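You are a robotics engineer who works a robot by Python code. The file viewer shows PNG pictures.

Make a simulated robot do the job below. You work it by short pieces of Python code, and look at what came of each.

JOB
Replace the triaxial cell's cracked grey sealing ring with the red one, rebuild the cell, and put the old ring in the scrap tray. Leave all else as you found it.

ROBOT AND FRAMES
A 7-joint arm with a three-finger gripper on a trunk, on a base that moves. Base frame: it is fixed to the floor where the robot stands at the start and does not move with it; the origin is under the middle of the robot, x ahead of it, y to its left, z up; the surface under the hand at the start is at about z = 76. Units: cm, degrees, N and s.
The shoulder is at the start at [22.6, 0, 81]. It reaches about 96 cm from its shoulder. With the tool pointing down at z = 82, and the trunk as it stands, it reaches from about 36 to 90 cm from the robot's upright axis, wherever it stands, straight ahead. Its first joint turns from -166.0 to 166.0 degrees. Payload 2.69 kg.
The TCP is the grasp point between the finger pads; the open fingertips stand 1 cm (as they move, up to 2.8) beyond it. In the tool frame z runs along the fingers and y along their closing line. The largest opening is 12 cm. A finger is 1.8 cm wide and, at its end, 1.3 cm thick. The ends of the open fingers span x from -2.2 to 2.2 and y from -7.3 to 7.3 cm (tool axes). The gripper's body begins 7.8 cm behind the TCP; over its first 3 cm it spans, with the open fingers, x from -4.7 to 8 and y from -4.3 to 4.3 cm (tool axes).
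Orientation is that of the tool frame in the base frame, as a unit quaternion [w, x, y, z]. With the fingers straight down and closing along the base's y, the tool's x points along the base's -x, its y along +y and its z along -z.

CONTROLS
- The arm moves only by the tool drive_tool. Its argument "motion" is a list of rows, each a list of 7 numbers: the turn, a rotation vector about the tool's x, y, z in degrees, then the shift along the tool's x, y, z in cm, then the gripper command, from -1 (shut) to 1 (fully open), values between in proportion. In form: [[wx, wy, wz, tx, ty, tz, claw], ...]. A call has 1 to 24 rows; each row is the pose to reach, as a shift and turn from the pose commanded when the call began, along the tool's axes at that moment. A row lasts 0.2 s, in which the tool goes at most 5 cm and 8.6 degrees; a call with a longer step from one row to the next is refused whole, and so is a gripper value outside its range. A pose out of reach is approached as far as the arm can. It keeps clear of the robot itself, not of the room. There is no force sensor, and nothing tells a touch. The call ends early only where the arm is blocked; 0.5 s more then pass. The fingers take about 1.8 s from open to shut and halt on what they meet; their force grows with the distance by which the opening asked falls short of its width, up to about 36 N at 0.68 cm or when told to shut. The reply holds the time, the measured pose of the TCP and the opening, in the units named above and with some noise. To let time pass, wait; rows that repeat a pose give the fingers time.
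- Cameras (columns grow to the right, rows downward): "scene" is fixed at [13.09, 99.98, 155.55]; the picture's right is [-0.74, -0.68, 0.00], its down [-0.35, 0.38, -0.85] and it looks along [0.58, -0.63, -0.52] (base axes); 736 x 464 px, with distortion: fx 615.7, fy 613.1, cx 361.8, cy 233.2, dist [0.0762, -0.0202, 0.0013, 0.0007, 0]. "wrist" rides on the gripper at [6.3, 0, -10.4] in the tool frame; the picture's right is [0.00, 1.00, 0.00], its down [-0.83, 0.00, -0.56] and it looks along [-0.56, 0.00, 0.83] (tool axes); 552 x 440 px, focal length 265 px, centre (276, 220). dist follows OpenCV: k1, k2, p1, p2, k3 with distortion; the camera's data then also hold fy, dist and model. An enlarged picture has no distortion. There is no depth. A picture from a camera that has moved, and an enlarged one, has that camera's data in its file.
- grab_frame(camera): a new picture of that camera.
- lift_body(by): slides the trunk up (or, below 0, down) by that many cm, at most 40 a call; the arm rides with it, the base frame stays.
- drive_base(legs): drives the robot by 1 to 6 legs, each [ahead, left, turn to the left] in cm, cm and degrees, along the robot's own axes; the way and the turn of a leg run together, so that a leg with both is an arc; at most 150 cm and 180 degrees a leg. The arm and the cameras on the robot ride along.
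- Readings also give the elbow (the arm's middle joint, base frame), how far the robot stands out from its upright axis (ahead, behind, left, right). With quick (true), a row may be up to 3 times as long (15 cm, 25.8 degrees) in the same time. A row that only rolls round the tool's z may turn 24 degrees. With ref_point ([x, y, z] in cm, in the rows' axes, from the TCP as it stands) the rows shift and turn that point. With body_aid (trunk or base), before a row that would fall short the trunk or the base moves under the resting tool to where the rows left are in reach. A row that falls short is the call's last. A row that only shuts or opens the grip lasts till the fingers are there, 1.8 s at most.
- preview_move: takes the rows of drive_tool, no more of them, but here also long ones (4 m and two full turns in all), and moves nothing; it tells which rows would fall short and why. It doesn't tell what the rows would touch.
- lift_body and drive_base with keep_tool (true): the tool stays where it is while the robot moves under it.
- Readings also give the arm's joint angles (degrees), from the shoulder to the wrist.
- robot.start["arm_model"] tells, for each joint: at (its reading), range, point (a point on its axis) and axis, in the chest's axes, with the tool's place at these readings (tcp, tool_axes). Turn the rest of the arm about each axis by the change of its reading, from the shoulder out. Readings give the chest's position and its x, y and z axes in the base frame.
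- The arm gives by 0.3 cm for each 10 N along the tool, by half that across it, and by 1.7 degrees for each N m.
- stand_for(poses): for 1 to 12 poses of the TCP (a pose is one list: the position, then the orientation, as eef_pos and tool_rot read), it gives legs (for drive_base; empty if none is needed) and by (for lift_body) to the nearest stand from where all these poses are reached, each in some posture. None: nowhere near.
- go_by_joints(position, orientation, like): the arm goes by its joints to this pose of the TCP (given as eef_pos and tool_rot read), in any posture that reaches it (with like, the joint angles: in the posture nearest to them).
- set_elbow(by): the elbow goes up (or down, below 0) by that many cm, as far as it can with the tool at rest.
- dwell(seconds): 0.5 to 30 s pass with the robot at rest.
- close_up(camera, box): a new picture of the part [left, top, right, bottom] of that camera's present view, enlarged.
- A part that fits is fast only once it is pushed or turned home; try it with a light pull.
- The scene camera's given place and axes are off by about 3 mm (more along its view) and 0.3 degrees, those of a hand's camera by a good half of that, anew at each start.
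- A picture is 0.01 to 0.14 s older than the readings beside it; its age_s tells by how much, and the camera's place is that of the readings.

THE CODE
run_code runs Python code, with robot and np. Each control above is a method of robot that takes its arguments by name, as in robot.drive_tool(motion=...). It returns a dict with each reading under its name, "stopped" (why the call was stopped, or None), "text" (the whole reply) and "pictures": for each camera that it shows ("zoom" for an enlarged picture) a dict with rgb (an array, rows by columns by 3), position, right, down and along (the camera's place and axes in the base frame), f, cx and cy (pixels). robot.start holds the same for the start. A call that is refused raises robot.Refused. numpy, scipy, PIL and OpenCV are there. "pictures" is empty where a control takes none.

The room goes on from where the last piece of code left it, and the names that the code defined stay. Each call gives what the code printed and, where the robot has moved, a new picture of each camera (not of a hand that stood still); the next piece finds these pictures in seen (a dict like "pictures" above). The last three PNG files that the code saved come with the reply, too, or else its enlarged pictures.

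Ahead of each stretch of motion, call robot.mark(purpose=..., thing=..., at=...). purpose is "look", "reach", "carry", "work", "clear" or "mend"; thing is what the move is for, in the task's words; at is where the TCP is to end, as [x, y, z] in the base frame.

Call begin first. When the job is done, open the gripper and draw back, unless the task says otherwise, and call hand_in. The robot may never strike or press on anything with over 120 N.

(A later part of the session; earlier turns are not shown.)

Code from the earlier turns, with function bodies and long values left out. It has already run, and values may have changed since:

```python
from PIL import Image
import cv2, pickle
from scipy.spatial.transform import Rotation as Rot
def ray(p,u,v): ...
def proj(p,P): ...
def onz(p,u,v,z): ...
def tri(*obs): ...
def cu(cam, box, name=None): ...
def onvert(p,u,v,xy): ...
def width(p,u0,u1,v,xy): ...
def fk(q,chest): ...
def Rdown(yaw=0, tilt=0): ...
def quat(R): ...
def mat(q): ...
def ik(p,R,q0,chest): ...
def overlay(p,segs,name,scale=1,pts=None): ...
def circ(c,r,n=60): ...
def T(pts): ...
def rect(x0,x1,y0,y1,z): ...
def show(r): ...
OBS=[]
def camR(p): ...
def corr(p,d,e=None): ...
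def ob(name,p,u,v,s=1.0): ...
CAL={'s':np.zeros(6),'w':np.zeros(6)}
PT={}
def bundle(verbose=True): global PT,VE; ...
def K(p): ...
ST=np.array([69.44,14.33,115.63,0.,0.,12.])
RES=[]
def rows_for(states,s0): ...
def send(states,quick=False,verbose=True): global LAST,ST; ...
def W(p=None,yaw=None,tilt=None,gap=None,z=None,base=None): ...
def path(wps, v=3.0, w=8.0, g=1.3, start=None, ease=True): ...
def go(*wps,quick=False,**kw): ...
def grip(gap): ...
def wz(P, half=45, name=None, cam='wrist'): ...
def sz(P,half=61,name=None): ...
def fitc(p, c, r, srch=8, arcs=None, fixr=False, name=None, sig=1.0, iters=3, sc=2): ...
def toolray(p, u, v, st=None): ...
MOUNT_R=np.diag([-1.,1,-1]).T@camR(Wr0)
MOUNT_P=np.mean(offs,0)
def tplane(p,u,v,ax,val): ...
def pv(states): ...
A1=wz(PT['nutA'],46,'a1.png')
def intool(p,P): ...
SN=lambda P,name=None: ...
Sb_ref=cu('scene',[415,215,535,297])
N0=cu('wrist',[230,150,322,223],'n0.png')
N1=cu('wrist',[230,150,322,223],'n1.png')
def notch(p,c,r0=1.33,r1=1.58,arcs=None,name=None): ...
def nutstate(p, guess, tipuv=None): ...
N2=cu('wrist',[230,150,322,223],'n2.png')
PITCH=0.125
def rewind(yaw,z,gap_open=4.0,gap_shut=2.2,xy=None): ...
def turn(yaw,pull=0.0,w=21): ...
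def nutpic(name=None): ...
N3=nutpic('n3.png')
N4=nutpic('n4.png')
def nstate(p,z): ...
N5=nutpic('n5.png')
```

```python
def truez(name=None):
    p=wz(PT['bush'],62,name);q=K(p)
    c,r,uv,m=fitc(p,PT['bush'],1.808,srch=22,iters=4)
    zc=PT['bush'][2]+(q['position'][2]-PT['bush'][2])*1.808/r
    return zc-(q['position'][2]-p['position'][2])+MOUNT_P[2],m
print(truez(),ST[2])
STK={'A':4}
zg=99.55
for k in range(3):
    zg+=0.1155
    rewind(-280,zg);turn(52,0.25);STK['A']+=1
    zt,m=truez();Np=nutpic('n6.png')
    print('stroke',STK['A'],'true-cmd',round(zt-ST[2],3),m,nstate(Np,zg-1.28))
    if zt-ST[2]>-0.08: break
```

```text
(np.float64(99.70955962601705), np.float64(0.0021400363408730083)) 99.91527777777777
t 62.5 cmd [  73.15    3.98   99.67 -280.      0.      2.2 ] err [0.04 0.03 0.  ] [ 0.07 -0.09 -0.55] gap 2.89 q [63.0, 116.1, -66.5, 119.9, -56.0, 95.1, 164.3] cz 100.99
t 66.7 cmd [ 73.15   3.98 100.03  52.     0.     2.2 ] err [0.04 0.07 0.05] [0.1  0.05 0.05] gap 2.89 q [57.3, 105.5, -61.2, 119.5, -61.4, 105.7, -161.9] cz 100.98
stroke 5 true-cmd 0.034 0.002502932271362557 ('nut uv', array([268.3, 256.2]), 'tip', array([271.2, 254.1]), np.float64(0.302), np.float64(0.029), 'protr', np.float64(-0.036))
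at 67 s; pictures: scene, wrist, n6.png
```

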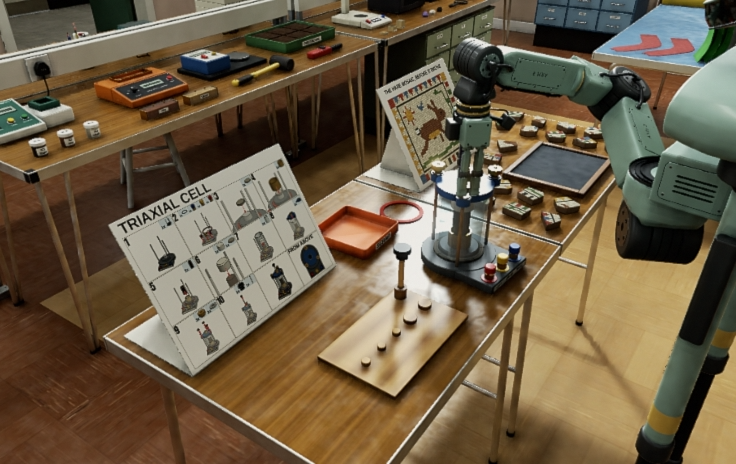

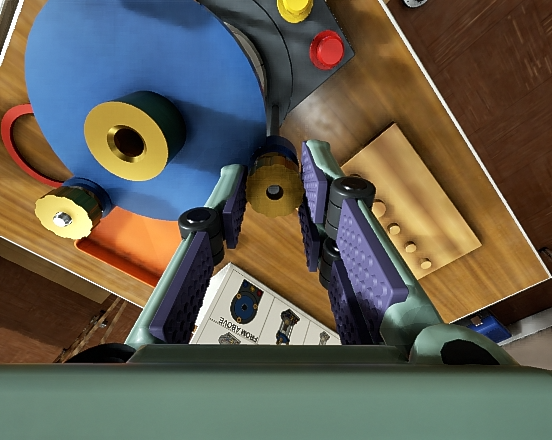

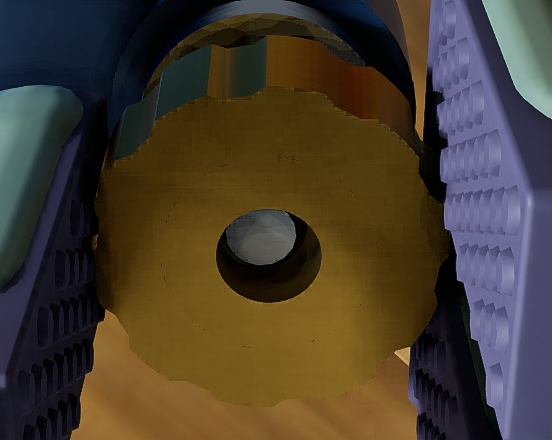

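```python
bu=(PT['sm3']-PT['big1'])[:2];bu/=np.linalg.norm(bu);bn=np.array([-bu[1],bu[0]])
NSPOT={k:PT['big1'][:2]+5.6*bn+s*bu for k,s in dict(A=0.5,C=7.0,B=13.5).items()};print(NSPOT)
def hand_pts(s):
    g=s[5];ext=np.interp(g,[0,3,6,8,10,12],[2.6,2.85,2.8,2.5,1.95,1.0]);P=[]
    def box(x0,x1,y0,y1,z0,z1,st=.7):
        a=[np.linspace(u,v,max(2,int(abs(v-u)/st)+2)) for u,v in((x0,x1),(y0,y1),(z0,z1))]
        P.append(np.stack(np.meshgrid(*a),-1).reshape(-1,3))
    for sg,hx in((1,2.2),(-1,.9)):
        box(-hx,hx,sg*g/2,sg*(g/2+1.4),ext,ext-4.2);box(-hx-.15,hx+.15,sg*g/2,sg*(g/2+2.1),ext-4.2,ext-6.3)
        for t in np.linspace(0,1,7):
            y=(g/2+1.1)*(1-t)+3.0*t;z=(ext-5.3)*(1-t)-8.6*t;box(-hx,hx,sg*(y-1),sg*(y+1),z-.4,z+.4)
    box(-4.7,2.9,-4.3,4.3,-7.8,-14,1.);box(2.9,8.5,-1.8,1.8,-8,-14,1.)
    for z in np.arange(-14,-28,-1.):
        P.append(circ([0,0,z],3.8 if z>-19 else 5.7,30))
    return np.vstack(P)@Rdown(s[3],s[4]).T+s[:3]
OBST={'piston':(76.5,19.1,2.1,76,89.5),'lid':(76.85,-1.98,6.3,78,95.5),'bush':(76.85,-1.98,1.85,78,98.6),'rodA':(73.08,3.97,.4,78,98.25),'rodB':(83.87,-1.69,.4,78,98.25),'rodC':(73.57,-8.19,.4,78,98.25),'nutB':(83.87,-1.69,1.55,93,97.85),'nutC':(73.57,-8.19,1.55,93,97.85),'base':(76.85,-1.98,9,75,78.5)}
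def clear(states,skip=(),held=None):
    out={}
    for s in states:
        P=hand_pts(s)
        if held is not None:
            r,z0,z1=held;H=np.vstack([circ([0,0,z],rr,24) for z in np.linspace(z0,z1,6) for rr in (r,r/2,0.01)])
            P=np.vstack([P,H@Rdown(s[3],s[4]).T+s[:3]])
        for n,(x,y,r,z0,z1) in OBST.items():
            if n in skip: continue
            dr=np.hypot(P[:,0]-x,P[:,1]-y)-r;dz=np.maximum(P[:,2]-z1,z0-P[:,2])
            d=np.where((dr>0)&(dz>0),np.hypot(dr,dz),np.maximum(dr,dz)).min()
            out[n]=min(out.get(n,99),round(float(d),2))
    return {k:v for k,v in out.items() if v<4}
robot.mark(purpose='carry',thing='first nut',at=[*NSPOT['A'],80.2])
p=path([W(z=102.6),W([71.8,6.5,103.3],yaw=30),W([66.5,15.5,95],yaw=-40),W([*NSPOT['A'],84],yaw=-80),W([*NSPOT['A'],81.2],yaw=-83)],v=[1.3,2,3.5,3.5,1.5])
print(len(p),clear(p,skip=['rodA']),clear(p[5:],held=(1.5,1.4,3.25)))
send(p)
S12=sz([*NSPOT['A'],79],61,'s12.png');N7=cu('wrist',[200,110,350,230],'n7.png');S13=sz([73,4,97],40,'s13.png')
```

```text
{'A': array([65.127, 18.209]), 'C': array([64.342, 24.661]), 'B': array([63.558, 31.113])}
27 {'lid': 2.3, 'bush': 2.51} {'rodA': 1.78}
t 69.8 cmd [ 67.99  12.91  98.92 -16.76   0.     2.2 ] err [-0.05 -0.05  0.1 ] [-0.23  0.03  0.08] gap 2.89 q [48.7, 114.0, -63.8, 125.0, -55.4, 95.8, -79.7] cz 100.95
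t 72.8 cmd [ 65.13  18.21  81.2  -83.     0.     2.2 ] err [-0.04 -0.06  0.07] [-0.08 -0.09 -0.03] gap 2.89 q [35.7, 106.4, -89.0, 136.4, -77.9, 78.9, 2.8] cz 100.76
at 73 s; pictures: scene, wrist, s12.png, n7.png, s13.png
```

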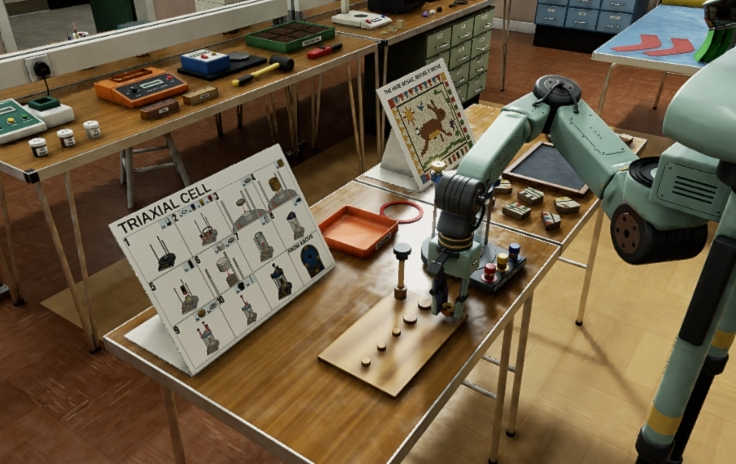

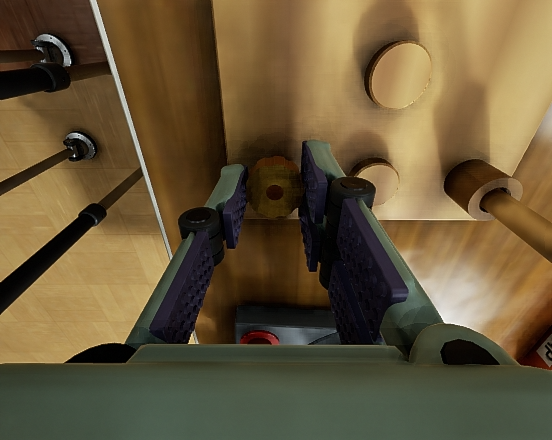

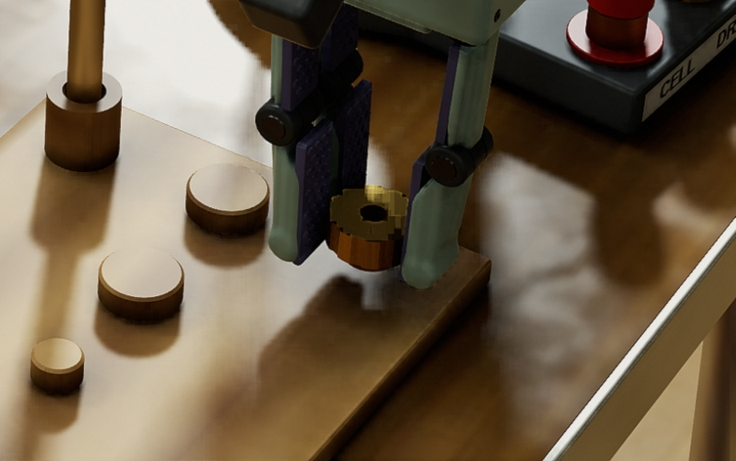

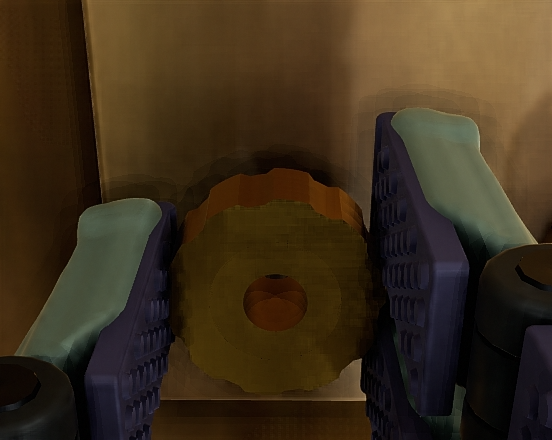

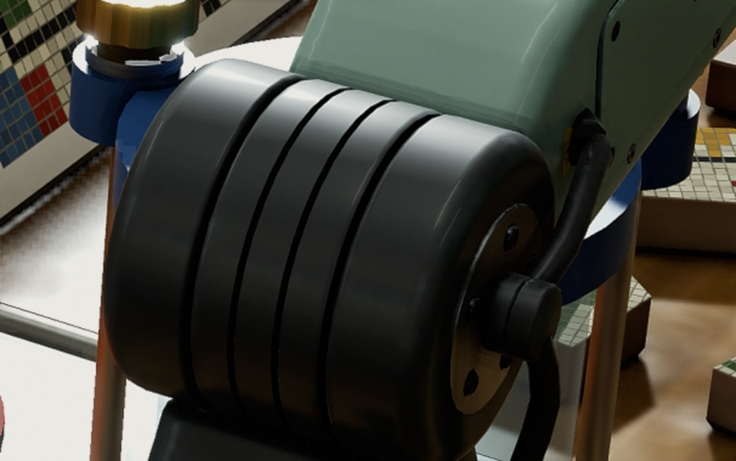

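```python
n1=cu('scene',[450,175,490,205]);n1=dict(n1);n1['rgb']=np.array(Image.open('n1.png').convert('RGB')) if Image.open('n1.png').size==(736,461) else None
print(n1['rgb'] is None)
q=K(n1);cA=PT['nutA'][:2];dv=(np.array([13.09,99.98])-cA);dv/=np.linalg.norm(dv)
for nm,u,v,r in [('head top',282,248,1.5),('head bot',279,322,1.5),('washer top',275,352,1.2),('washer bot',273,376,1.2),('lug top',272,388,1.55)]:
    print(nm,onvert(q,u,v,cA+dv*r))
print('washer dia',width(q,184,366,315,cA))
print('board',onz(K(S12),491,262,76.85),'socket foot',onvert(K(S12),82,171,PT['sock'][:2]+1.3*np.array([-.62,.79])),'big2 foot',onvert(K(S12),140,324,PT['big2'][:2]+1.45*np.array([-.6,.8])))
print('nut top',onvert(K(S12),372,213,NSPOT['A']))
def armclear(r=None):
    r=r or LAST;ch=np.array(r['chest position']);_,_,pts=fk(np.array(r['joint angles']),ch);a,b=pts[5],pts[4];e=pts[3]
    P=np.vstack([np.linspace(a,b,20),np.linspace(b,e,8)]);out={}
    for n,(x,y,rr,z0,z1) in OBST.items():
        dr=np.maximum(np.hypot(P[:,0]-x,P[:,1]-y)-rr,0);dz=np.maximum(P[:,2]-z1,0);out[n]=round(float(np.hypot(dr,dz).min()),1)
    return a,b,e,{k:v for k,v in out.items() if v<15}
print(armclear(),LAST['elbow'])
z=sz([83.87,-1.69,96.5],20,'o1.png')
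```

```text
True
head top [72.27   5.229 97.858]
head bot [72.222  5.199 96.765]
washer top [72.391  4.951 96.157]
washer bot [72.387  4.948 95.797]
lug top [72.199  5.244 95.803]
washer dia 2.4289273773607443
board [62.685 14.525 76.85 ] socket foot [75.653 20.073 76.969] big2 foot [69.171 24.969 76.946]
nut top [65.121 18.205 79.738]
(array([ 65.091,  18.26 , 104.777]), array([ 69.116,  -5.423, 109.493]), array([ 67.634, -17.286, 110.984]), {'lid': 13.0, 'bush': 12.0, 'rodA': 10.7, 'rodC': 12.2, 'nutC': 12.2}) [67.34, -17.3, 110.9]
at 73 s; pictures: o1.png
```

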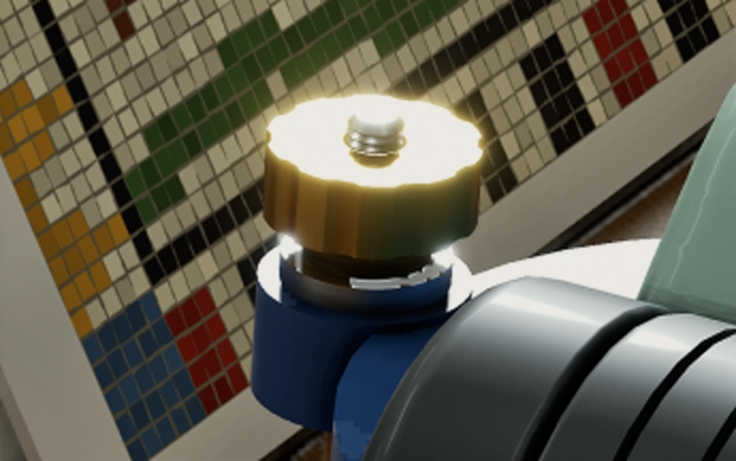

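```python
def tool_at(p,uv,r_true,r_fit,c):
    q=K(p);d=np.linalg.norm(c-q['position'])*r_true/r_fit;o,dd=toolray(p,*uv);return o+dd*d
for p,z in [(N0,97.8),(N1,97.83),(N2,97.9),(N3,98.03),(N4,98.15),(N5,98.26),(N7,79.74)]:
    q=K(p);g=(267,257) if p is not N7 else (274,302);c,r,uv,m=fitc(p,onz(q,*g,z),1.52,srch=16,iters=4);print(tool_at(p,uv,1.51,r,c))
go(W(z=80.02),v=0.7)
NPUT={'A':ST.copy()}
robot.mark(purpose='clear',thing='first nut',at=[*ST[:2],84])
grip(4.2)
OBST['nutA_b']=(*NSPOT['A'],1.55,76,78.55)
robot.mark(purpose='reach',thing='second nut',at=[73.6,-8.2,99.2])
wps=[W(z=84),W([66,12,98],yaw=-150),W([69.5,1,104],yaw=-230),W([73.3,-7.7,103.5],yaw=-285),W([73.62,-8.19,102.3],yaw=-292)]
print(pv(wps+[W([73.62,-8.19,99.2],yaw=a) for a in (-292,-200,-100,0,30,38,42)]))
p=path(wps,v=[2,4,4,4,1.5],w=17);print(len(p),clear(p[2:]))
send(p,quick=True)
def measure_nut(name,pic=None,r=1.51,z=None):
    P=PT[name].copy()
    if z is not None: P[2]=z
    p=wz(P,46,pic);c,rr,uv,m=fitc(p,P,r,srch=24,iters=4);t=tool_at(p,uv,r,rr,c);print('fit',c,rr,m,'in tool',t);return t,p,uv
t,p,uv=measure_nut('nutC','o1.png');ob('nutC',p,*uv,1.5)
```

```text
[ 0.042 -0.019  1.398]
[ 0.104 -0.024  1.39 ]
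[ 0.106 -0.023  1.385]
[ 0.066 -0.023  1.368]
[0.155 0.024 1.41 ]
[0.065 0.033 1.438]
[0.067 0.001 1.476]
t 74.0 cmd [ 65.13  18.21  80.02 -83.     0.     2.2 ] err [-0.04  0.01  0.04] [-0.08 -0.09 -0.03] gap 2.89 q [35.4, 105.7, -90.9, 136.8, -79.8, 78.1, 3.2] cz 100.76
t 74.8 cmd [ 65.13  18.21  80.02 -83.     0.     4.2 ] err [-0.03  0.04  0.03] [-0.08 -0.09 -0.03] gap 4.31 q [35.3, 105.7, -90.9, 136.7, -79.8, 78.1, 3.2] cz 100.76
every row is in reach
20 {'lid': 3.97, 'bush': 2.48, 'rodA': 3.0, 'rodC': 2.07, 'nutC': 1.7, 'nutA_b': 2.15}
t 79.2 cmd [  73.62   -8.19  102.3  -292.      0.      4.2 ] err [ 0.01 -0.13  0.05] [-0.06  0.1  -0.27] gap 4.25 q [79.1, 114.8, -64.1, 115.0, -56.1, 100.5, 157.2] cz 100.85
fit [73.631 -8.136 97.831] 1.5991881180311882 0.009282330307843978 in tool [0.437 0.033 3.783]
at 79 s; pictures: scene, wrist, o1.png
```

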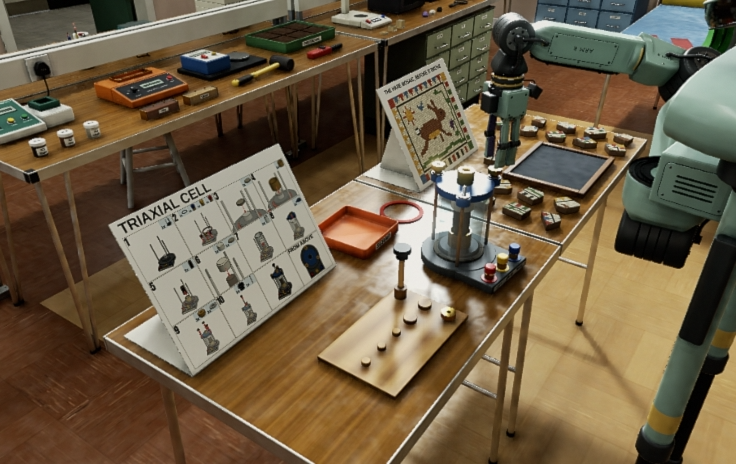

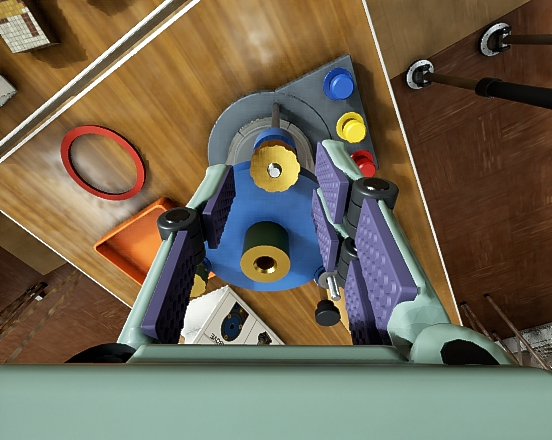

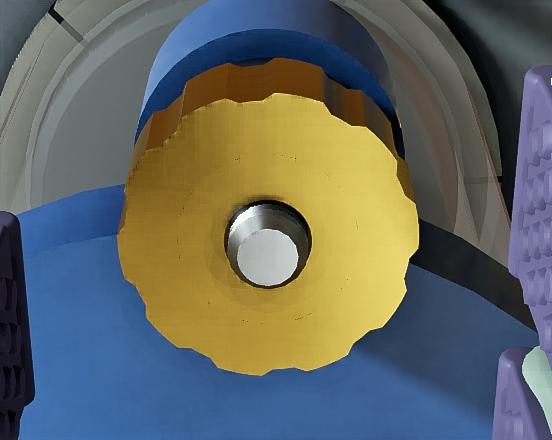

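```python
OBS.pop();pC=p
def fit_best(p,P,r,span=0.3,step=0.1,srch=5,**kw):
    best=None
    for dx in np.arange(-span,span+.01,step):
        for dy in np.arange(-span,span+.01,step):
            try: c,rr,uv,m=fitc(p,np.array(P)+[dx,dy,0],r,srch=srch,iters=2,**kw)
            except Exception: continue
            sc=abs(rr-r)+4*m
            if best is None or sc<best[0]: best=(sc,c,rr)
    return fitc(p,best[1],best[2],srch=3,iters=2,**kw)
def cmdoff(p,c):
    # offset of world point c (as seen in p) from the hand's axis, turned to world xy
    o,d=toolray(p,*proj(K(p),c)[0]);t=o+d*np.linalg.norm(c-K(p)['position'])
    return t,(Rdown(ST[3],ST[4])@np.array([t[0]-TOFF[0],t[1]-TOFF[1],0]))[:2]
TOFF=np.array([0.05,0.0])
c,rr,uv,m=fit_best(pC,PT['nutC']+[0,0,.4],.301);print(c,rr,uv,m,cmdoff(pC,c))
c,rr,uv,m=fitc(pC,[c[0],c[1],97.82],1.51,srch=5);print(c,rr,uv,m,cmdoff(pC,c))
ob('nutC',pC,*uv,1.5)
pb=wz(PT['bush'],46);c,rr,uv,m=fit_best(pb,PT['bush'],1.808,span=.2);print(c,rr,m);ob('bush',pb,*uv,1.5)
bundle()
```

```text
[73.739 -8.02  98.231] 0.3013322714920278 [267.21  257.223] 0.0024330187223292055 (array([-0.062, -0.025,  4.22 ]), array([0.065, 0.094]))
[73.74  -8.012 97.82 ] 1.522130894051252 [267.616 241.283] 0.0024889639584251277 (array([-0.07 , -0.024,  4.631]), array([0.067, 0.102]))
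[77.053 -1.718 98.578] 1.827657049615292 0.002961785890094548
cost 12.5 scene [ 0.025  0.128  0.126 -0.145  0.009 -0.161] wrist [ 0.101  0.062 -0.028 -0.063 -0.108 -0.137] sd [0.056 0.12  0.178 0.097 0.108 0.098]
bc1 [62.74 14.5  76.84] [0.08 0.08 0.24]
big1 [70.74 18.41 77.94] [0.07 0.07 0.23]
big2 [70.07 23.85 77.93] [0.07 0.07 0.23]
bush [76.84 -1.92 98.7 ] [0.05 0.05 0.22]
knob [ 76.83  -1.91 104.73] [0.05 0.05 0.22]
nutA [73.09  4.01 97.87] [0.04 0.05 0.21]
nutB [83.85 -1.62 97.91] [0.06 0.05 0.22]
nutC [73.58 -8.12 97.92] [0.05 0.05 0.22]
sm1 [69.48 28.81 77.95] [0.07 0.08 0.23]
sm2 [68.88 33.75 77.88] [0.08 0.09 0.24]
sm3 [68.26 38.74 77.94] [0.09 0.09 0.24]
sock [76.49 19.1  79.49] [0.06 0.06 0.23]
at 79 s; pictures: 157_zoom.png
```

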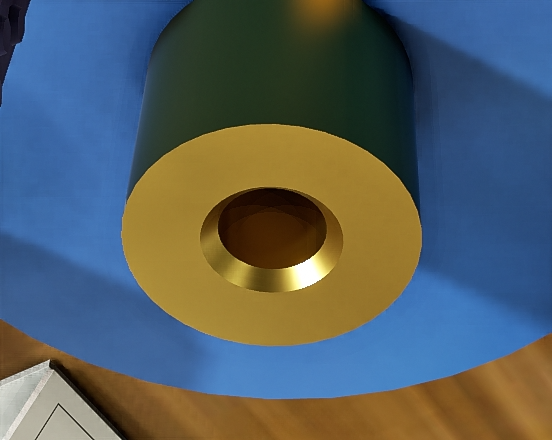

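```python
CALT=np.array([0.056,0.054,-0.028,-0.058,-0.11,-0.071])
MR=MOUNT_R@Rot.from_rotvec(np.radians(CALT[3:])).as_matrix();MP=MOUNT_P+MOUNT_R@CALT[:3]-np.array([0.05,0,0])
def ascmd(p,s=None):
    s=ST if s is None else s;R=Rdown(s[3],s[4]);q=dict(p);q['position']=s[:3]+R@MP;q['right'],q['down'],q['along']=(R@MR).T;q['fixed']=True;return q
def K(p):
    if p.get('fixed'): return p
    if abs(p['position'][1]-99.98)<.01: return corr(p,CAL['s'])
    return ascmd(p)
def wz(P,half=45,name=None,cam='wrist'):
    p=robot.grab_frame(camera=cam)['pictures'][cam];u,v=proj(K(p),P)[0];H,Wd=p['rgb'].shape[:2]
    hw=half;hh=half*H/Wd
    u=np.clip(u,hw,Wd-hw);v=np.clip(v,hh,H-hh)
    z=cu(cam,[int(round(u-hw)),int(round(v-hh)),int(round(u+hw)),int(round(v+hh))],name)
    return ascmd(z) if cam=='wrist' else z
def byrad(p,c,rr,rt):
    o=K(p)['position'];return o+(c-o)*rt/rr
q=ascmd(pC);c,rr,uv,m=fitc(q,onz(q,267.6,241.3,97.8),1.51,srch=5);print('nutC',c,rr,byrad(q,c,rr,1.51))
q=ascmd(A1,np.array([73.05,3.95,102.3,-272,0,4.8]));c,rr,uv,m=fitc(q,onz(q,261.2,224.5,97.8),1.51,srch=5);print('nutA',c,rr,byrad(q,c,rr,1.51))
def shift(a,b,box):
    x0,y0,x1,y1=box;A=cv2.cvtColor(a['rgb'][y0:y1,x0:x1],cv2.COLOR_RGB2GRAY).astype(np.float32);B=cv2.cvtColor(b['rgb'][y0:y1,x0:x1],cv2.COLOR_RGB2GRAY).astype(np.float32)
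    M=np.eye(2,3,dtype=np.float32);cc,M=cv2.findTransformECC(A,B,M,cv2.MOTION_TRANSLATION);return M[:,2].round(2),round(cc,3)
def cellmoved():
    b=cu('scene',[415,215,535,297]);print('cell shift px (24/cm)',shift(Sb_ref,b,(395,255,520,440)),shift(Sb_ref,b,(60,100,250,330)))
cellmoved()
def truez(name=None):
    p=wz(BUSH,62,name);c,r,uv,m=fit_best(p,BUSH,1.808,span=.2,step=.2,srch=14)
    return BUSH[2]+(p['position'][2]-BUSH[2])*1.808/r+MOUNT_P[2]+0.04,m
BUSH=np.array([76.86,-1.96,98.58])
def unscrew(xy,y0,y1,n=5):
    zg=99.2;dz=(y1-y0)/360*PITCH
    for k in range(n):
        if k: rewind(y0,zg)
        turn(y1,0.25 if k==n-1 else 0.05);zg+=dz
    return zg
NUT={'A':np.array([73.15,3.98]),'C':np.array([73.67,-8.13])}
go(W([*NUT['C'],99.2],yaw=-295),v=1.3);grip(2.2)
Np=nutpic();print(nstate(Np,97.8))
robot.mark(purpose='work',thing='second nut',at=[*NUT['C'],100])
unscrew(NUT['C'],-295,37)
Np=nutpic('n6.png');print(nstate(Np,ST[2]-1.4),'z',LAST['eef_pos'][2]-ST[2])
```

```text
nutC [73.666 -8.14  97.8  ] 1.5085957693769854 [73.668 -8.135 97.786]
nutA [73.257  3.957 97.8  ] 1.5080856317751707 [73.258  3.965 97.781]
cell shift px (24/cm) (array([ 0.04, -0.  ], dtype=float32), 0.999) (array([0.  , 0.04], dtype=float32), 1.0)
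t 80.4 cmd [  73.67   -8.13   99.2  -295.      0.      4.2 ] err [-0.11 -0.05 -0.04] [-0.22  0.13 -0.07] gap 4.25 q [79.7, 113.7, -67.3, 118.4, -58.3, 97.0, 160.5] cz 100.85
t 81.6 cmd [  73.67   -8.13   99.2  -295.      0.      2.2 ] err [ 0.02 -0.08 -0.01] [-0.13 -0.22 -0.07] gap 2.86 q [79.7, 113.7, -67.3, 118.4, -58.5, 96.9, 160.5] cz 100.85
('nut uv', array([269.2, 265.9]), 'tip', array([268.3, 288.6]), np.float64(0.303), np.float64(0.008), 'protr', np.float64(0.393))
t 85.6 cmd [73.67 -8.13 99.37 37.    0.    2.2 ] err [-0.01  0.14  0.06] [ 0.11 -0.33  0.09] gap 2.86 q [74.5, 103.1, -61.8, 118.4, -64.3, 107.0, -165.9] cz 100.98
t 90.4 cmd [  73.67   -8.13   99.32 -295.      0.      2.2 ] err [-0.03  0.1   0.08] [ 0.03 -0.25 -0.16] gap 2.86 q [79.7, 113.6, -67.2, 118.4, -58.5, 96.8, 160.6] cz 100.98
t 94.6 cmd [73.67 -8.13 99.48 37.    0.    2.2 ] err [ 0.06 -0.04 -0.02] [-0.07 -0.14  0.2 ] gap 2.86 q [74.3, 102.9, -61.8, 118.4, -64.4, 107.4, -165.9] cz 101.09
t 99.5 cmd [  73.67   -8.13   99.43 -295.      0.      2.2 ] err [ 0.07 -0.03  0.02] [-0.07 -0.32  0.09] gap 2.88 q [79.6, 113.6, -67.1, 118.2, -58.4, 97.0, 160.3] cz 100.94
t 103.6 cmd [73.67 -8.13 99.6  37.    0.    2.2 ] err [ 0.01 -0.12 -0.12] [-0.04 -0.25  0.2 ] gap 2.88 q [74.2, 102.9, -61.5, 118.2, -64.3, 107.6, -166.0] cz 100.97
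t 108.7 cmd [  73.67   -8.13   99.55 -295.      0.      2.2 ] err [0.04 0.05 0.01] [-0.23 -0.28 -0.42] gap 2.88 q [79.7, 113.8, -66.8, 118.1, -58.3, 97.2, 160.8] cz 100.91
t 112.7 cmd [73.67 -8.13 99.71 37.    0.    2.2 ] err [-0.03  0.    0.06] [-0.04 -0.25  0.09] gap 2.88 q [74.0, 102.8, -61.1, 117.9, -64.2, 108.1, -165.6] cz 100.92
t 117.6 cmd [  73.67   -8.13   99.66 -295.      0.      2.2 ] err [-0.05  0.12  0.11] [ 0.03 -0.25  0.09] gap 2.88 q [79.6, 113.7, -66.8, 118.0, -58.1, 97.3, 160.5] cz 100.98
t 121.6 cmd [ 73.67  -8.13 100.03  37.     0.     2.2 ] err [ 0.07 -0.07  0.  ] [-0.14  0.07  0.2 ] gap 2.88 q [73.7, 103.0, -61.0, 117.4, -63.9, 108.5, -165.7] cz 100.93
('nut uv', array([263.5, 248.3]), 'tip', array([262.8, 236.6]), np.float64(0.304), np.float64(0.021), 'protr', np.float64(-0.203)) z 0.0036111111111125638
at 122 s; pictures: scene, wrist, n6.png
```

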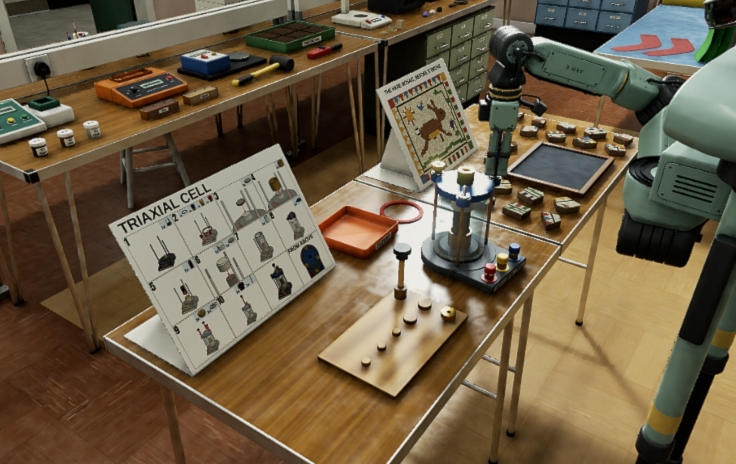

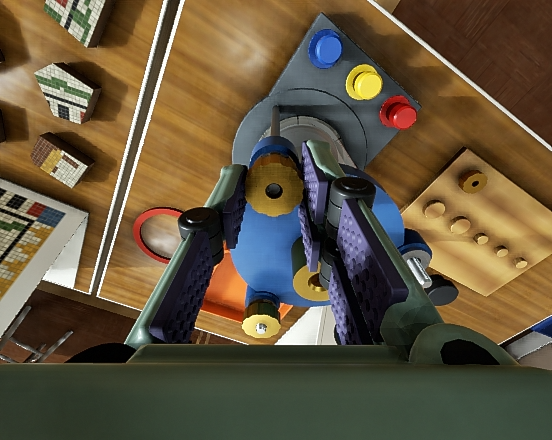

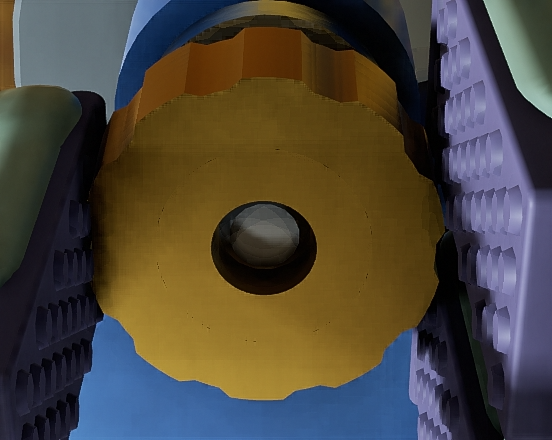

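```python
def truez(P,rt,half=46,name=None):
    p=wz(P,half,name);c,r,uv,m=fit_best(p,P,rt,span=.2,step=.1,srch=6)
    return round((p['position'][2]-P[2])*(rt/r-1),3),c,round(m,4)
print(truez(np.array([83.92,-1.66,97.79]),1.509,name='o1.png'))
```

```text
(np.float64(-0.133), array([84.084, -1.581, 97.79 ]), np.float64(0.0047))
at 122 s; pictures: o1.png
```

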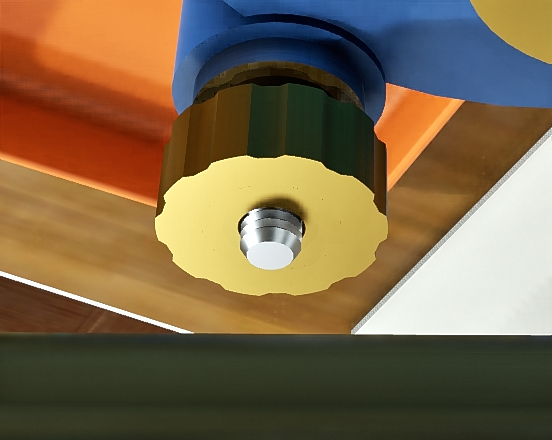

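```python
z=sz([73.6,-8.15,97.5],30,'o1.png')
p=wz([73.65,-8.15,96.5],46);g=np.clip((p['rgb']/255)**0.7*255,0,255).astype(np.uint8);p2=dict(p);p2['rgb']=g
overlay(p2,[circ([73.66,-8.14,95.78],1.55),(circ([73.66,-8.14,96.18],1.2),(255,0,0)),(circ([73.66,-8.14,98.19],.3),(255,0,255)),(circ([73.66,-8.14,98.62],1.51),(0,255,255))],'o2.png',2)
print(LAST['joint angles'],fk(np.array(LAST['joint angles']),np.array([27.52,-.05,100.93]))[0]-ST[:3])
for x in RES[-12:]: print(x[0][2:4],x[1],fk(np.array(x[4]),np.array([27.52,-.05,100.93]))[0]-x[0][:3])
```

```text
[73.7, 103.0, -61.0, 117.4, -63.9, 108.5, -165.7] [ 0.019 -0.046 -0.021]
[ 102.3 -292. ] [ 0.01 -0.13  0.05] [-0.041 -0.044  0.086]
[  99.2 -295. ] [-0.11 -0.05 -0.04] [-0.133 -0.042  0.064]
[  99.2 -295. ] [ 0.02 -0.08 -0.01] [-0.046 -0.07   0.064]
[99.365 37.   ] [-0.01   0.14   0.065] [-0.004 -0.035 -0.013]
[  99.315 -295.   ] [-0.03   0.1    0.085] [-0.01  -0.012 -0.022]
[99.481 37.   ] [ 0.06  -0.04  -0.021] [-0.049 -0.056 -0.19 ]
[  99.431 -295.   ] [ 0.07  -0.03   0.019] [ 0.012 -0.006 -0.019]
[99.596 37.   ] [ 0.01  -0.12  -0.116] [-0.025 -0.039 -0.091]
[  99.546 -295.   ] [0.04  0.05  0.014] [-0.022 -0.053  0.111]
[99.711 37.   ] [-0.03   0.     0.059] [-0.022 -0.065  0.056]
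[  99.661 -295.   ] [-0.05   0.12   0.109] [-0.052  0.013  0.003]
[100.026  37.   ] [ 0.07  -0.07   0.004] [ 0.019 -0.046 -0.021]
at 122 s; pictures: o1.png, o2.png
```

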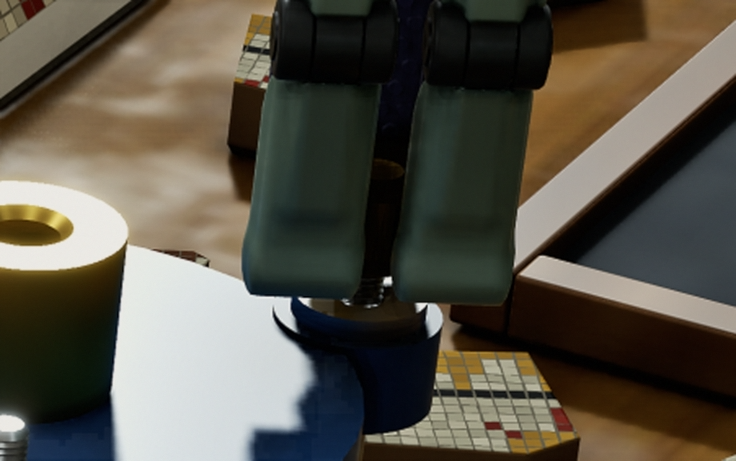

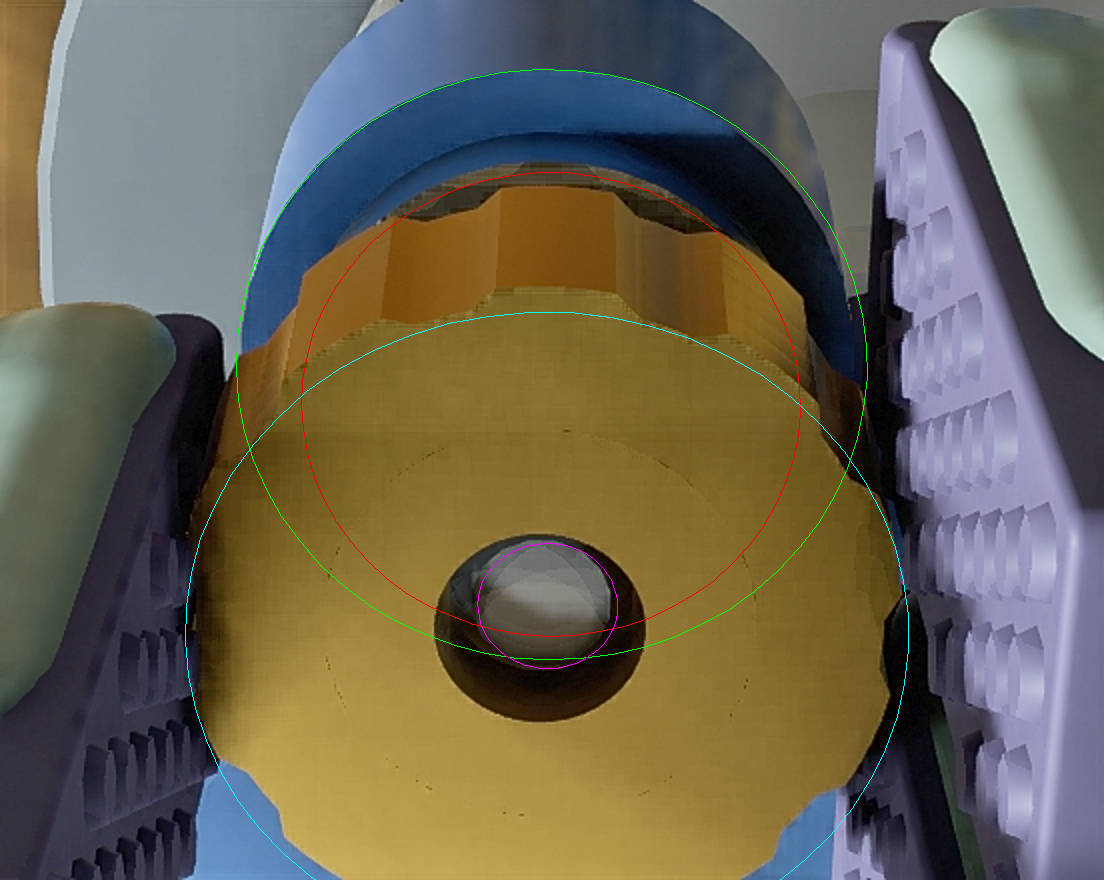

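```python
q=K(z);cC=PT['nutC'][:2];dv=(np.array([13.09,99.98])-cC);dv/=np.linalg.norm(dv)
print('far top edge',onvert(q,386,160,cC-1.5*dv),'lug top front',onvert(q,357,348,cC+1.55*dv),'bush', onvert(q,27,225,PT['bush'][:2]))
c,r,uv,m=fitc(p,[73.6,-8.2,98.62],1.51,srch=16,iters=4);print(c,r,byrad(p,c,r,1.51))
Image.fromarray(np.clip((z['rgb'][120:360,280:480]/255)**0.45*255,0,255).astype(np.uint8)).resize((800,960),Image.BICUBIC).save('o1.png')
```

```text
far top edge [74.171 -9.506 98.175] lug top front [72.76  -6.801 95.883] bush [76.793 -1.953 98.683]
[73.586 -8.235 98.62 ] 1.5035859355272776 [73.608 -8.22  98.57 ]
at 122 s; pictures: o1.png
```

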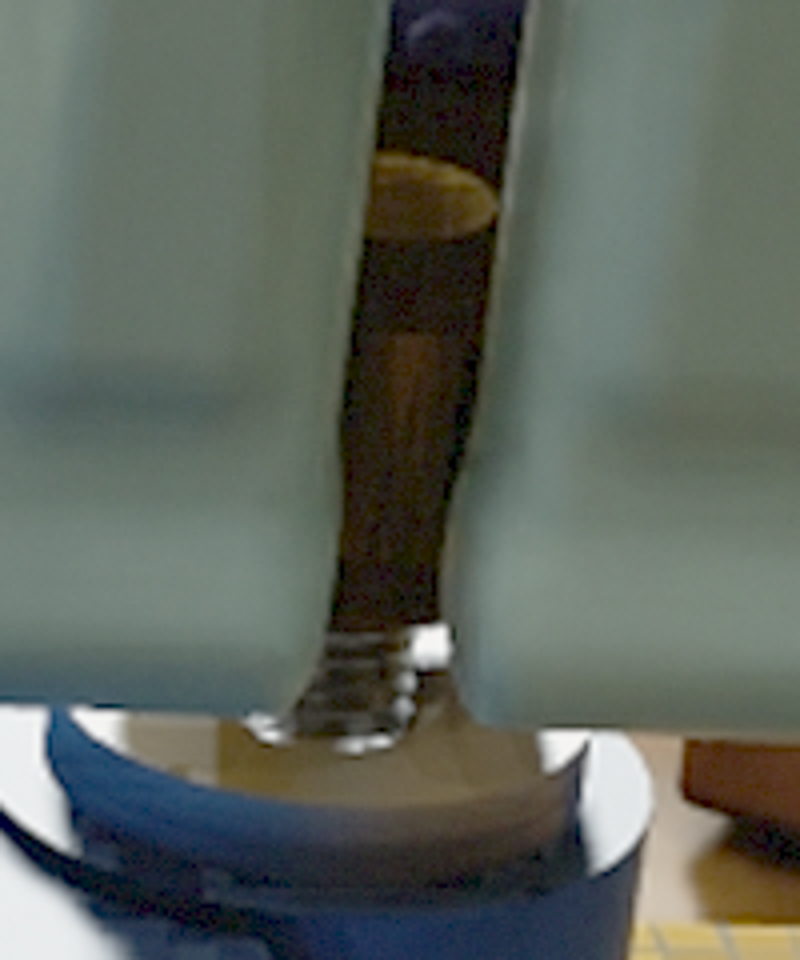

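```python
rise=onvert(q,381.3,169.3,cC)[2]-PT['nutC'][2];print('rise',rise);assert rise>0.68
OBST.pop('nutC');OBST['lugC']=(73.57,-8.19,1.55,93,96.2)
robot.mark(purpose='carry',thing='second nut',at=[*NSPOT['C'],80.05])
p=path([W(z=102.6),W([72,-5,103.5],yaw=25),W([66.5,12,100],yaw=-30),W([*NSPOT['C'],86],yaw=-78),W([*NSPOT['C'],81.3],yaw=-83),W([*NSPOT['C'],80.07],yaw=-83)],v=[1.3,2.5,4.3,4.3,2.5,0.8])
print(len(p),clear(p,skip=['rodC','lugC']),clear(p[5:],held=(1.5,1.4,3.1)))
send(p);print(armclear()[3])
NPUT['C']=ST.copy()
robot.mark(purpose='clear',thing='second nut',at=[*ST[:2],84])
grip(4.2)
OBST['nutC_b']=(*NSPOT['C'],1.55,76,78.55)
robot.mark(purpose='reach',thing='third nut',at=[83.95,-1.65,99.2])
wps=[W(z=84),W([67,21,96],yaw=-130),W([76,9,104],yaw=-220),W([83.3,-1,103.5],yaw=-288),W([83.95,-1.65,102.3],yaw=-297)]
print(pv(wps+[W([83.95,-1.65,99.2],yaw=a) for a in (-297,-200,-100,0,30,34)]))
p=path(wps,v=[2,4,4,4,1.5],w=17);print(len(p),clear(p[2:]))
send(p,quick=True)
pB=wz([83.92,-1.65,97.8],46,'o1.png')
c,rr,uv,m=fit_best(pB,[83.92,-1.65,98.19],.301);print(c,rr,m);c,rr,uv,m=fitc(pB,[c[0],c[1],97.79],1.51,srch=5);print(c,rr,byrad(pB,c,rr,1.509))
```

```text
rise 0.7491082897702626
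24 {'lid': 2.32, 'bush': 2.22, 'rodA': 2.13, 'nutA_b': 2.89} {'bush': 3.08, 'rodA': 2.13, 'nutA_b': 2.89}
t 126.6 cmd [ 64.34  24.66  80.07 -83.     0.     2.2 ] err [-0.13  0.09  0.02] [ 0.01 -0.16  0.06] gap 2.88 q [22.8, 106.4, -92.9, 130.7, -79.4, 77.2, 9.2] cz 100.99
{'lid': 13.3, 'bush': 11.6, 'rodA': 10.5, 'rodC': 12.5, 'lugC': 14.2}
t 127.4 cmd [ 64.34  24.66  80.07 -83.     0.     4.2 ] err [-0.1   0.06  0.02] [ 0.01 -0.16  0.06] gap 4.19 q [22.8, 106.4, -92.9, 130.7, -79.4, 77.2, 9.2] cz 100.99
every row is in reach
18 {'lid': 3.97, 'bush': 1.43, 'rodA': 3.26, 'rodB': 2.06, 'nutB': 1.7, 'nutC_b': 2.97}
t 131.6 cmd [  83.95   -1.65  102.3  -297.      0.      4.2 ] err [-0.01 -0.02  0.05] [-0.06  0.1  -0.07] gap 4.19 q [58.3, 119.6, -76.9, 97.6, -58.7, 97.6, 161.8] cz 100.77
[83.964 -1.668 98.19 ] 0.29949201811140846 0.0023921063794251074
[83.965 -1.666 97.79 ] 1.511818108477979 [83.96  -1.676 97.818]
at 132 s; pictures: scene, wrist, o1.png
```

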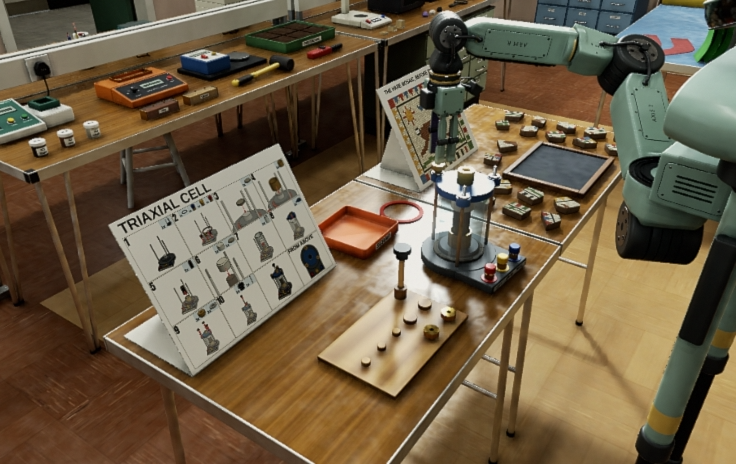

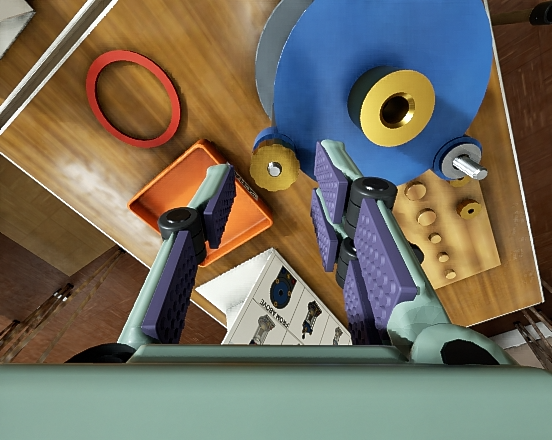

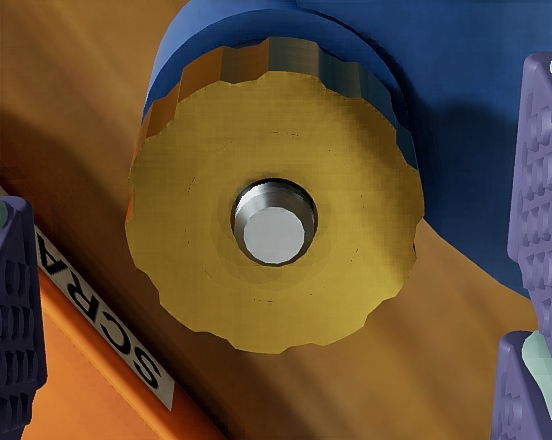

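```python
RED_a=wz([100.3,-10,76.3],75,'reda.png');TRAY_a=wz([101,6,78],90)
NUT['B']=np.array([83.96,-1.67])
go(W([*NUT['B'],99.2]),v=1.3);grip(2.2)
Np=nutpic();print(nstate(Np,97.8))
robot.mark(purpose='work',thing='third nut',at=[*NUT['B'],100.1])
zg=99.2;dz=330/360*PITCH
for k in range(5):
    if k: rewind(-297,zg)
    turn(33,0.38 if k==4 else 0.05);zg+=dz
Np=nutpic('n6.png');print(nstate(Np,ST[2]-1.4),'z',LAST['eef_pos'][2]-ST[2])
print(truez(np.array([76.92,-1.95,98.57]),1.808,half=62))
z=sz([83.9,-1.7,97.5],30,'o1.png')
```

```text
t 132.7 cmd [  83.96   -1.67   99.2  -297.      0.      4.2 ] err [-0.07 -0.13 -0.02] [-0.06  0.1   0.18] gap 4.19 q [58.7, 117.8, -79.1, 100.8, -60.6, 94.5, 162.8] cz 100.76
t 133.9 cmd [  83.96   -1.67   99.2  -297.      0.      2.2 ] err [ 0.04 -0.02  0.14] [-0.06  0.1   0.03] gap 2.91 q [58.7, 117.9, -79.1, 100.7, -60.6, 94.6, 162.9] cz 100.76
('nut uv', array([266.8, 252.7]), 'tip', array([266.4, 275.1]), np.float64(0.301), np.float64(0.008), 'protr', np.float64(0.388))
t 137.9 cmd [83.96 -1.67 99.36 33.    0.    2.2 ] err [0.   0.06 0.05] [ 0.28 -0.15 -0.01] gap 2.84 q [55.2, 105.3, -69.5, 100.8, -70.3, 106.1, -161.9] cz 101.04
t 142.9 cmd [  83.96   -1.67   99.31 -297.      0.      2.2 ] err [0.   0.03 0.12] [-0.14 -0.22 -0.23] gap 2.84 q [58.5, 116.1, -77.6, 100.9, -62.1, 96.1, 164.0] cz 100.87
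t 147.4 cmd [83.96 -1.67 99.48 33.    0.    2.2 ] err [-0.12 -0.04 -0.05] [-0.11 -0.03 -0.12] gap 2.84 q [55.6, 106.6, -70.6, 100.9, -69.5, 105.0, -162.1] cz 101.02
t 152.4 cmd [  83.96   -1.67   99.43 -297.      0.      2.2 ] err [0.   0.08 0.21] [-0.04 -0.16 -0.23] gap 2.87 q [58.9, 118.2, -78.9, 100.7, -60.4, 94.5, 163.0] cz 100.9
t 156.4 cmd [83.96 -1.67 99.59 33.    0.    2.2 ] err [-0.07  0.09  0.15] [-0.01 -0.36  0.24] gap 2.87 q [55.2, 105.6, -69.2, 100.7, -70.2, 106.4, -161.9] cz 100.91
t 161.2 cmd [  83.96   -1.67   99.54 -297.      0.      2.2 ] err [-0.07  0.08  0.22] [-0.14 -0.22 -0.17] gap 2.87 q [58.5, 116.1, -77.3, 100.7, -62.0, 96.4, 164.0] cz 100.96
t 165.2 cmd [83.96 -1.67 99.71 33.    0.    2.2 ] err [0.02 0.   0.13] [-0.11 -0.03 -0.01] gap 2.87 q [55.5, 107.0, -70.1, 100.3, -69.0, 105.6, -162.4] cz 100.84
t 170.6 cmd [  83.96   -1.67   99.66 -297.      0.      2.2 ] err [0.03 0.02 0.16] [ 0.02 -0.26 -0.07] gap 2.87 q [58.9, 118.0, -78.4, 100.4, -60.4, 95.1, 162.9] cz 100.85
t 174.6 cmd [ 83.96  -1.67 100.15  33.     0.     2.2 ] err [-0.08 -0.08  0.04] [-0.03  0.11 -0.23] gap 2.87 q [54.6, 105.2, -68.4, 100.1, -70.3, 107.7, -161.5] cz 100.99
('nut uv', array([270.5, 259.6]), 'tip', array([269.1, 243.1]), np.float64(0.3), np.float64(0.028), 'protr', np.float64(-0.285)) z 0.03708333333335645
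(np.float64(-0.054), array([76.925, -1.997, 98.57 ]), np.float64(0.0021))
at 175 s; pictures: scene, wrist, reda.png, n6.png, o1.png
```

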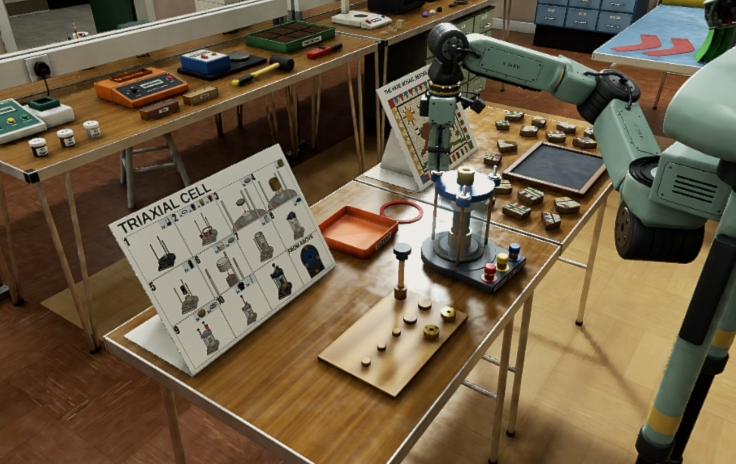

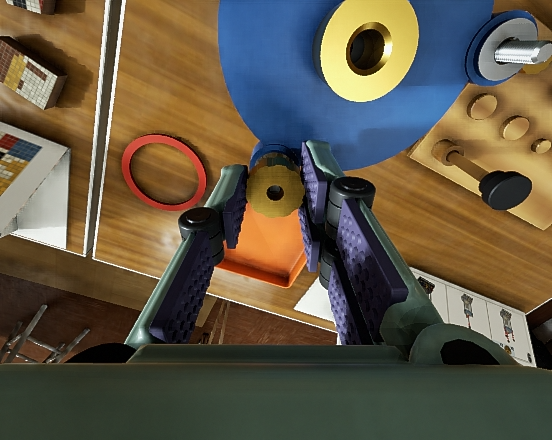

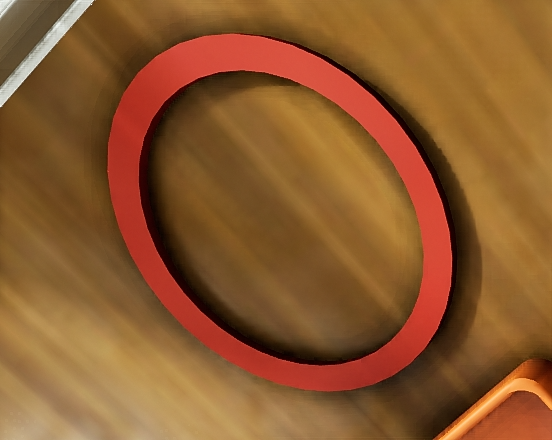

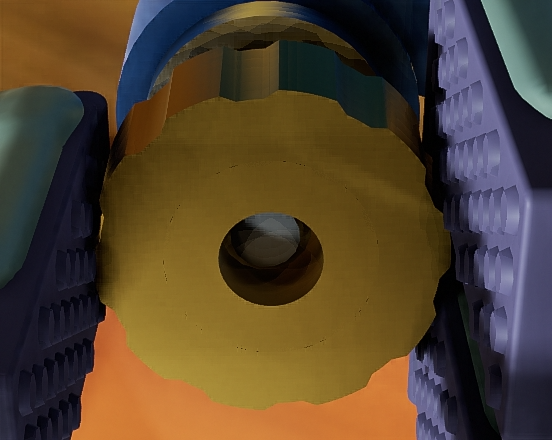

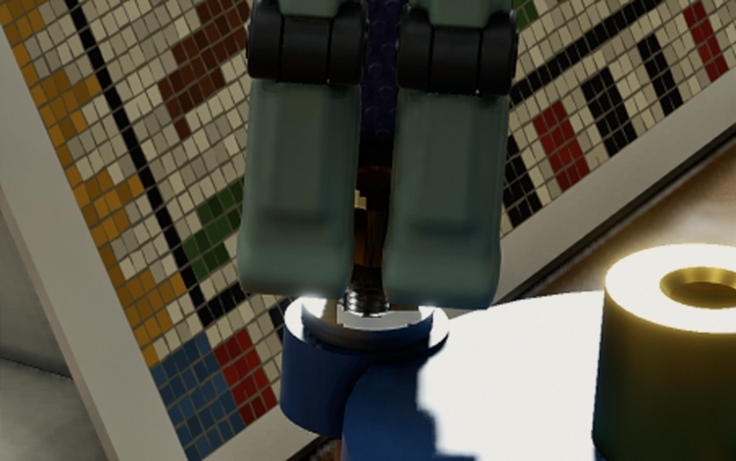

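```python
OBST.pop('nutB');OBST['lugB']=(83.9,-1.68,1.55,93,96.2);OBST['lugA']=(73.15,3.98,1.55,93,96.2)
robot.mark(purpose='carry',thing='third nut',at=[*NSPOT['B'],80.05])
p=path([W(z=102.6),W([82,2,103.5],yaw=22),W([70,19,99.5],yaw=-35),W([*NSPOT['B'],86],yaw=-78),W([*NSPOT['B'],81.3],yaw=-83),W([*NSPOT['B'],80.05],yaw=-83)],v=[1.3,2.5,4.4,4.4,2.5,0.8])
print(len(p),clear(p,skip=['rodB','lugB']),clear(p[5:],held=(1.5,1.4,3.1)))
send(p);print(armclear()[3])
NPUT['B']=ST.copy()
robot.mark(purpose='clear',thing='third nut',at=[*ST[:2],84])
grip(4.2)
OBST['nutB_b']=(*NSPOT['B'],1.55,76,78.55)
robot.mark(purpose='reach',thing='first washer',at=[73.17,3.98,98.7])
p=path([W(z=84),W([66,22,96]),W([71.8,7,103],gap=3.4),W([73.17,3.98,101.6],gap=3.1),W([73.17,3.98,100.0],gap=3.1)],v=[2,4,4,2,1]);print(len(p),clear(p[2:]))
send(p)
pw=wz([73.17,3.98,96.2],46,'o1.png');z=sz([73.1,4,96.8],30,'o2.png')
c,rr,uv,m=fit_best(pw,[73.17,3.98,98.19],.301);print(c,rr,m)
```

```text
24 {'lid': 2.45, 'bush': 2.24, 'nutC_b': 2.89} {'bush': 3.74, 'nutC_b': 2.89}
t 179.8 cmd [ 63.56  31.11  80.05 -83.     0.     2.2 ] err [-0.1  -0.11 -0.03] [-0.17  0.15  0.29] gap 2.87 q [11.2, 105.4, -94.0, 122.8, -78.9, 78.5, 12.6] cz 100.99
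{'lid': 13.9, 'bush': 11.7, 'rodA': 11.0, 'rodC': 12.9, 'lugC': 14.5, 'lugA': 12.8}
t 180.5 cmd [ 63.56  31.11  80.05 -83.     0.     4.2 ] err [-0.07 -0.08 -0.04] [-0.01  0.16 -0.35] gap 4.16 q [11.1, 105.4, -94.1, 122.7, -78.9, 78.5, 13.1] cz 100.99
16 {'lid': 1.65, 'bush': 2.31, 'rodA': 1.09, 'lugA': 0.95, 'nutB_b': 2.92}
t 184.1 cmd [ 73.17   3.98 100.   -83.     0.     3.1 ] err [-0.06  0.02  0.  ] [-0.01  0.16 -0.35] gap 3.06 q [59.1, 109.0, -62.9, 119.3, -59.5, 102.5, -28.6] cz 100.69
[73.147  3.948 98.19 ] 0.29834612272019195 0.0019389337133147166
at 184 s; pictures: scene, wrist, o1.png, o2.png
```

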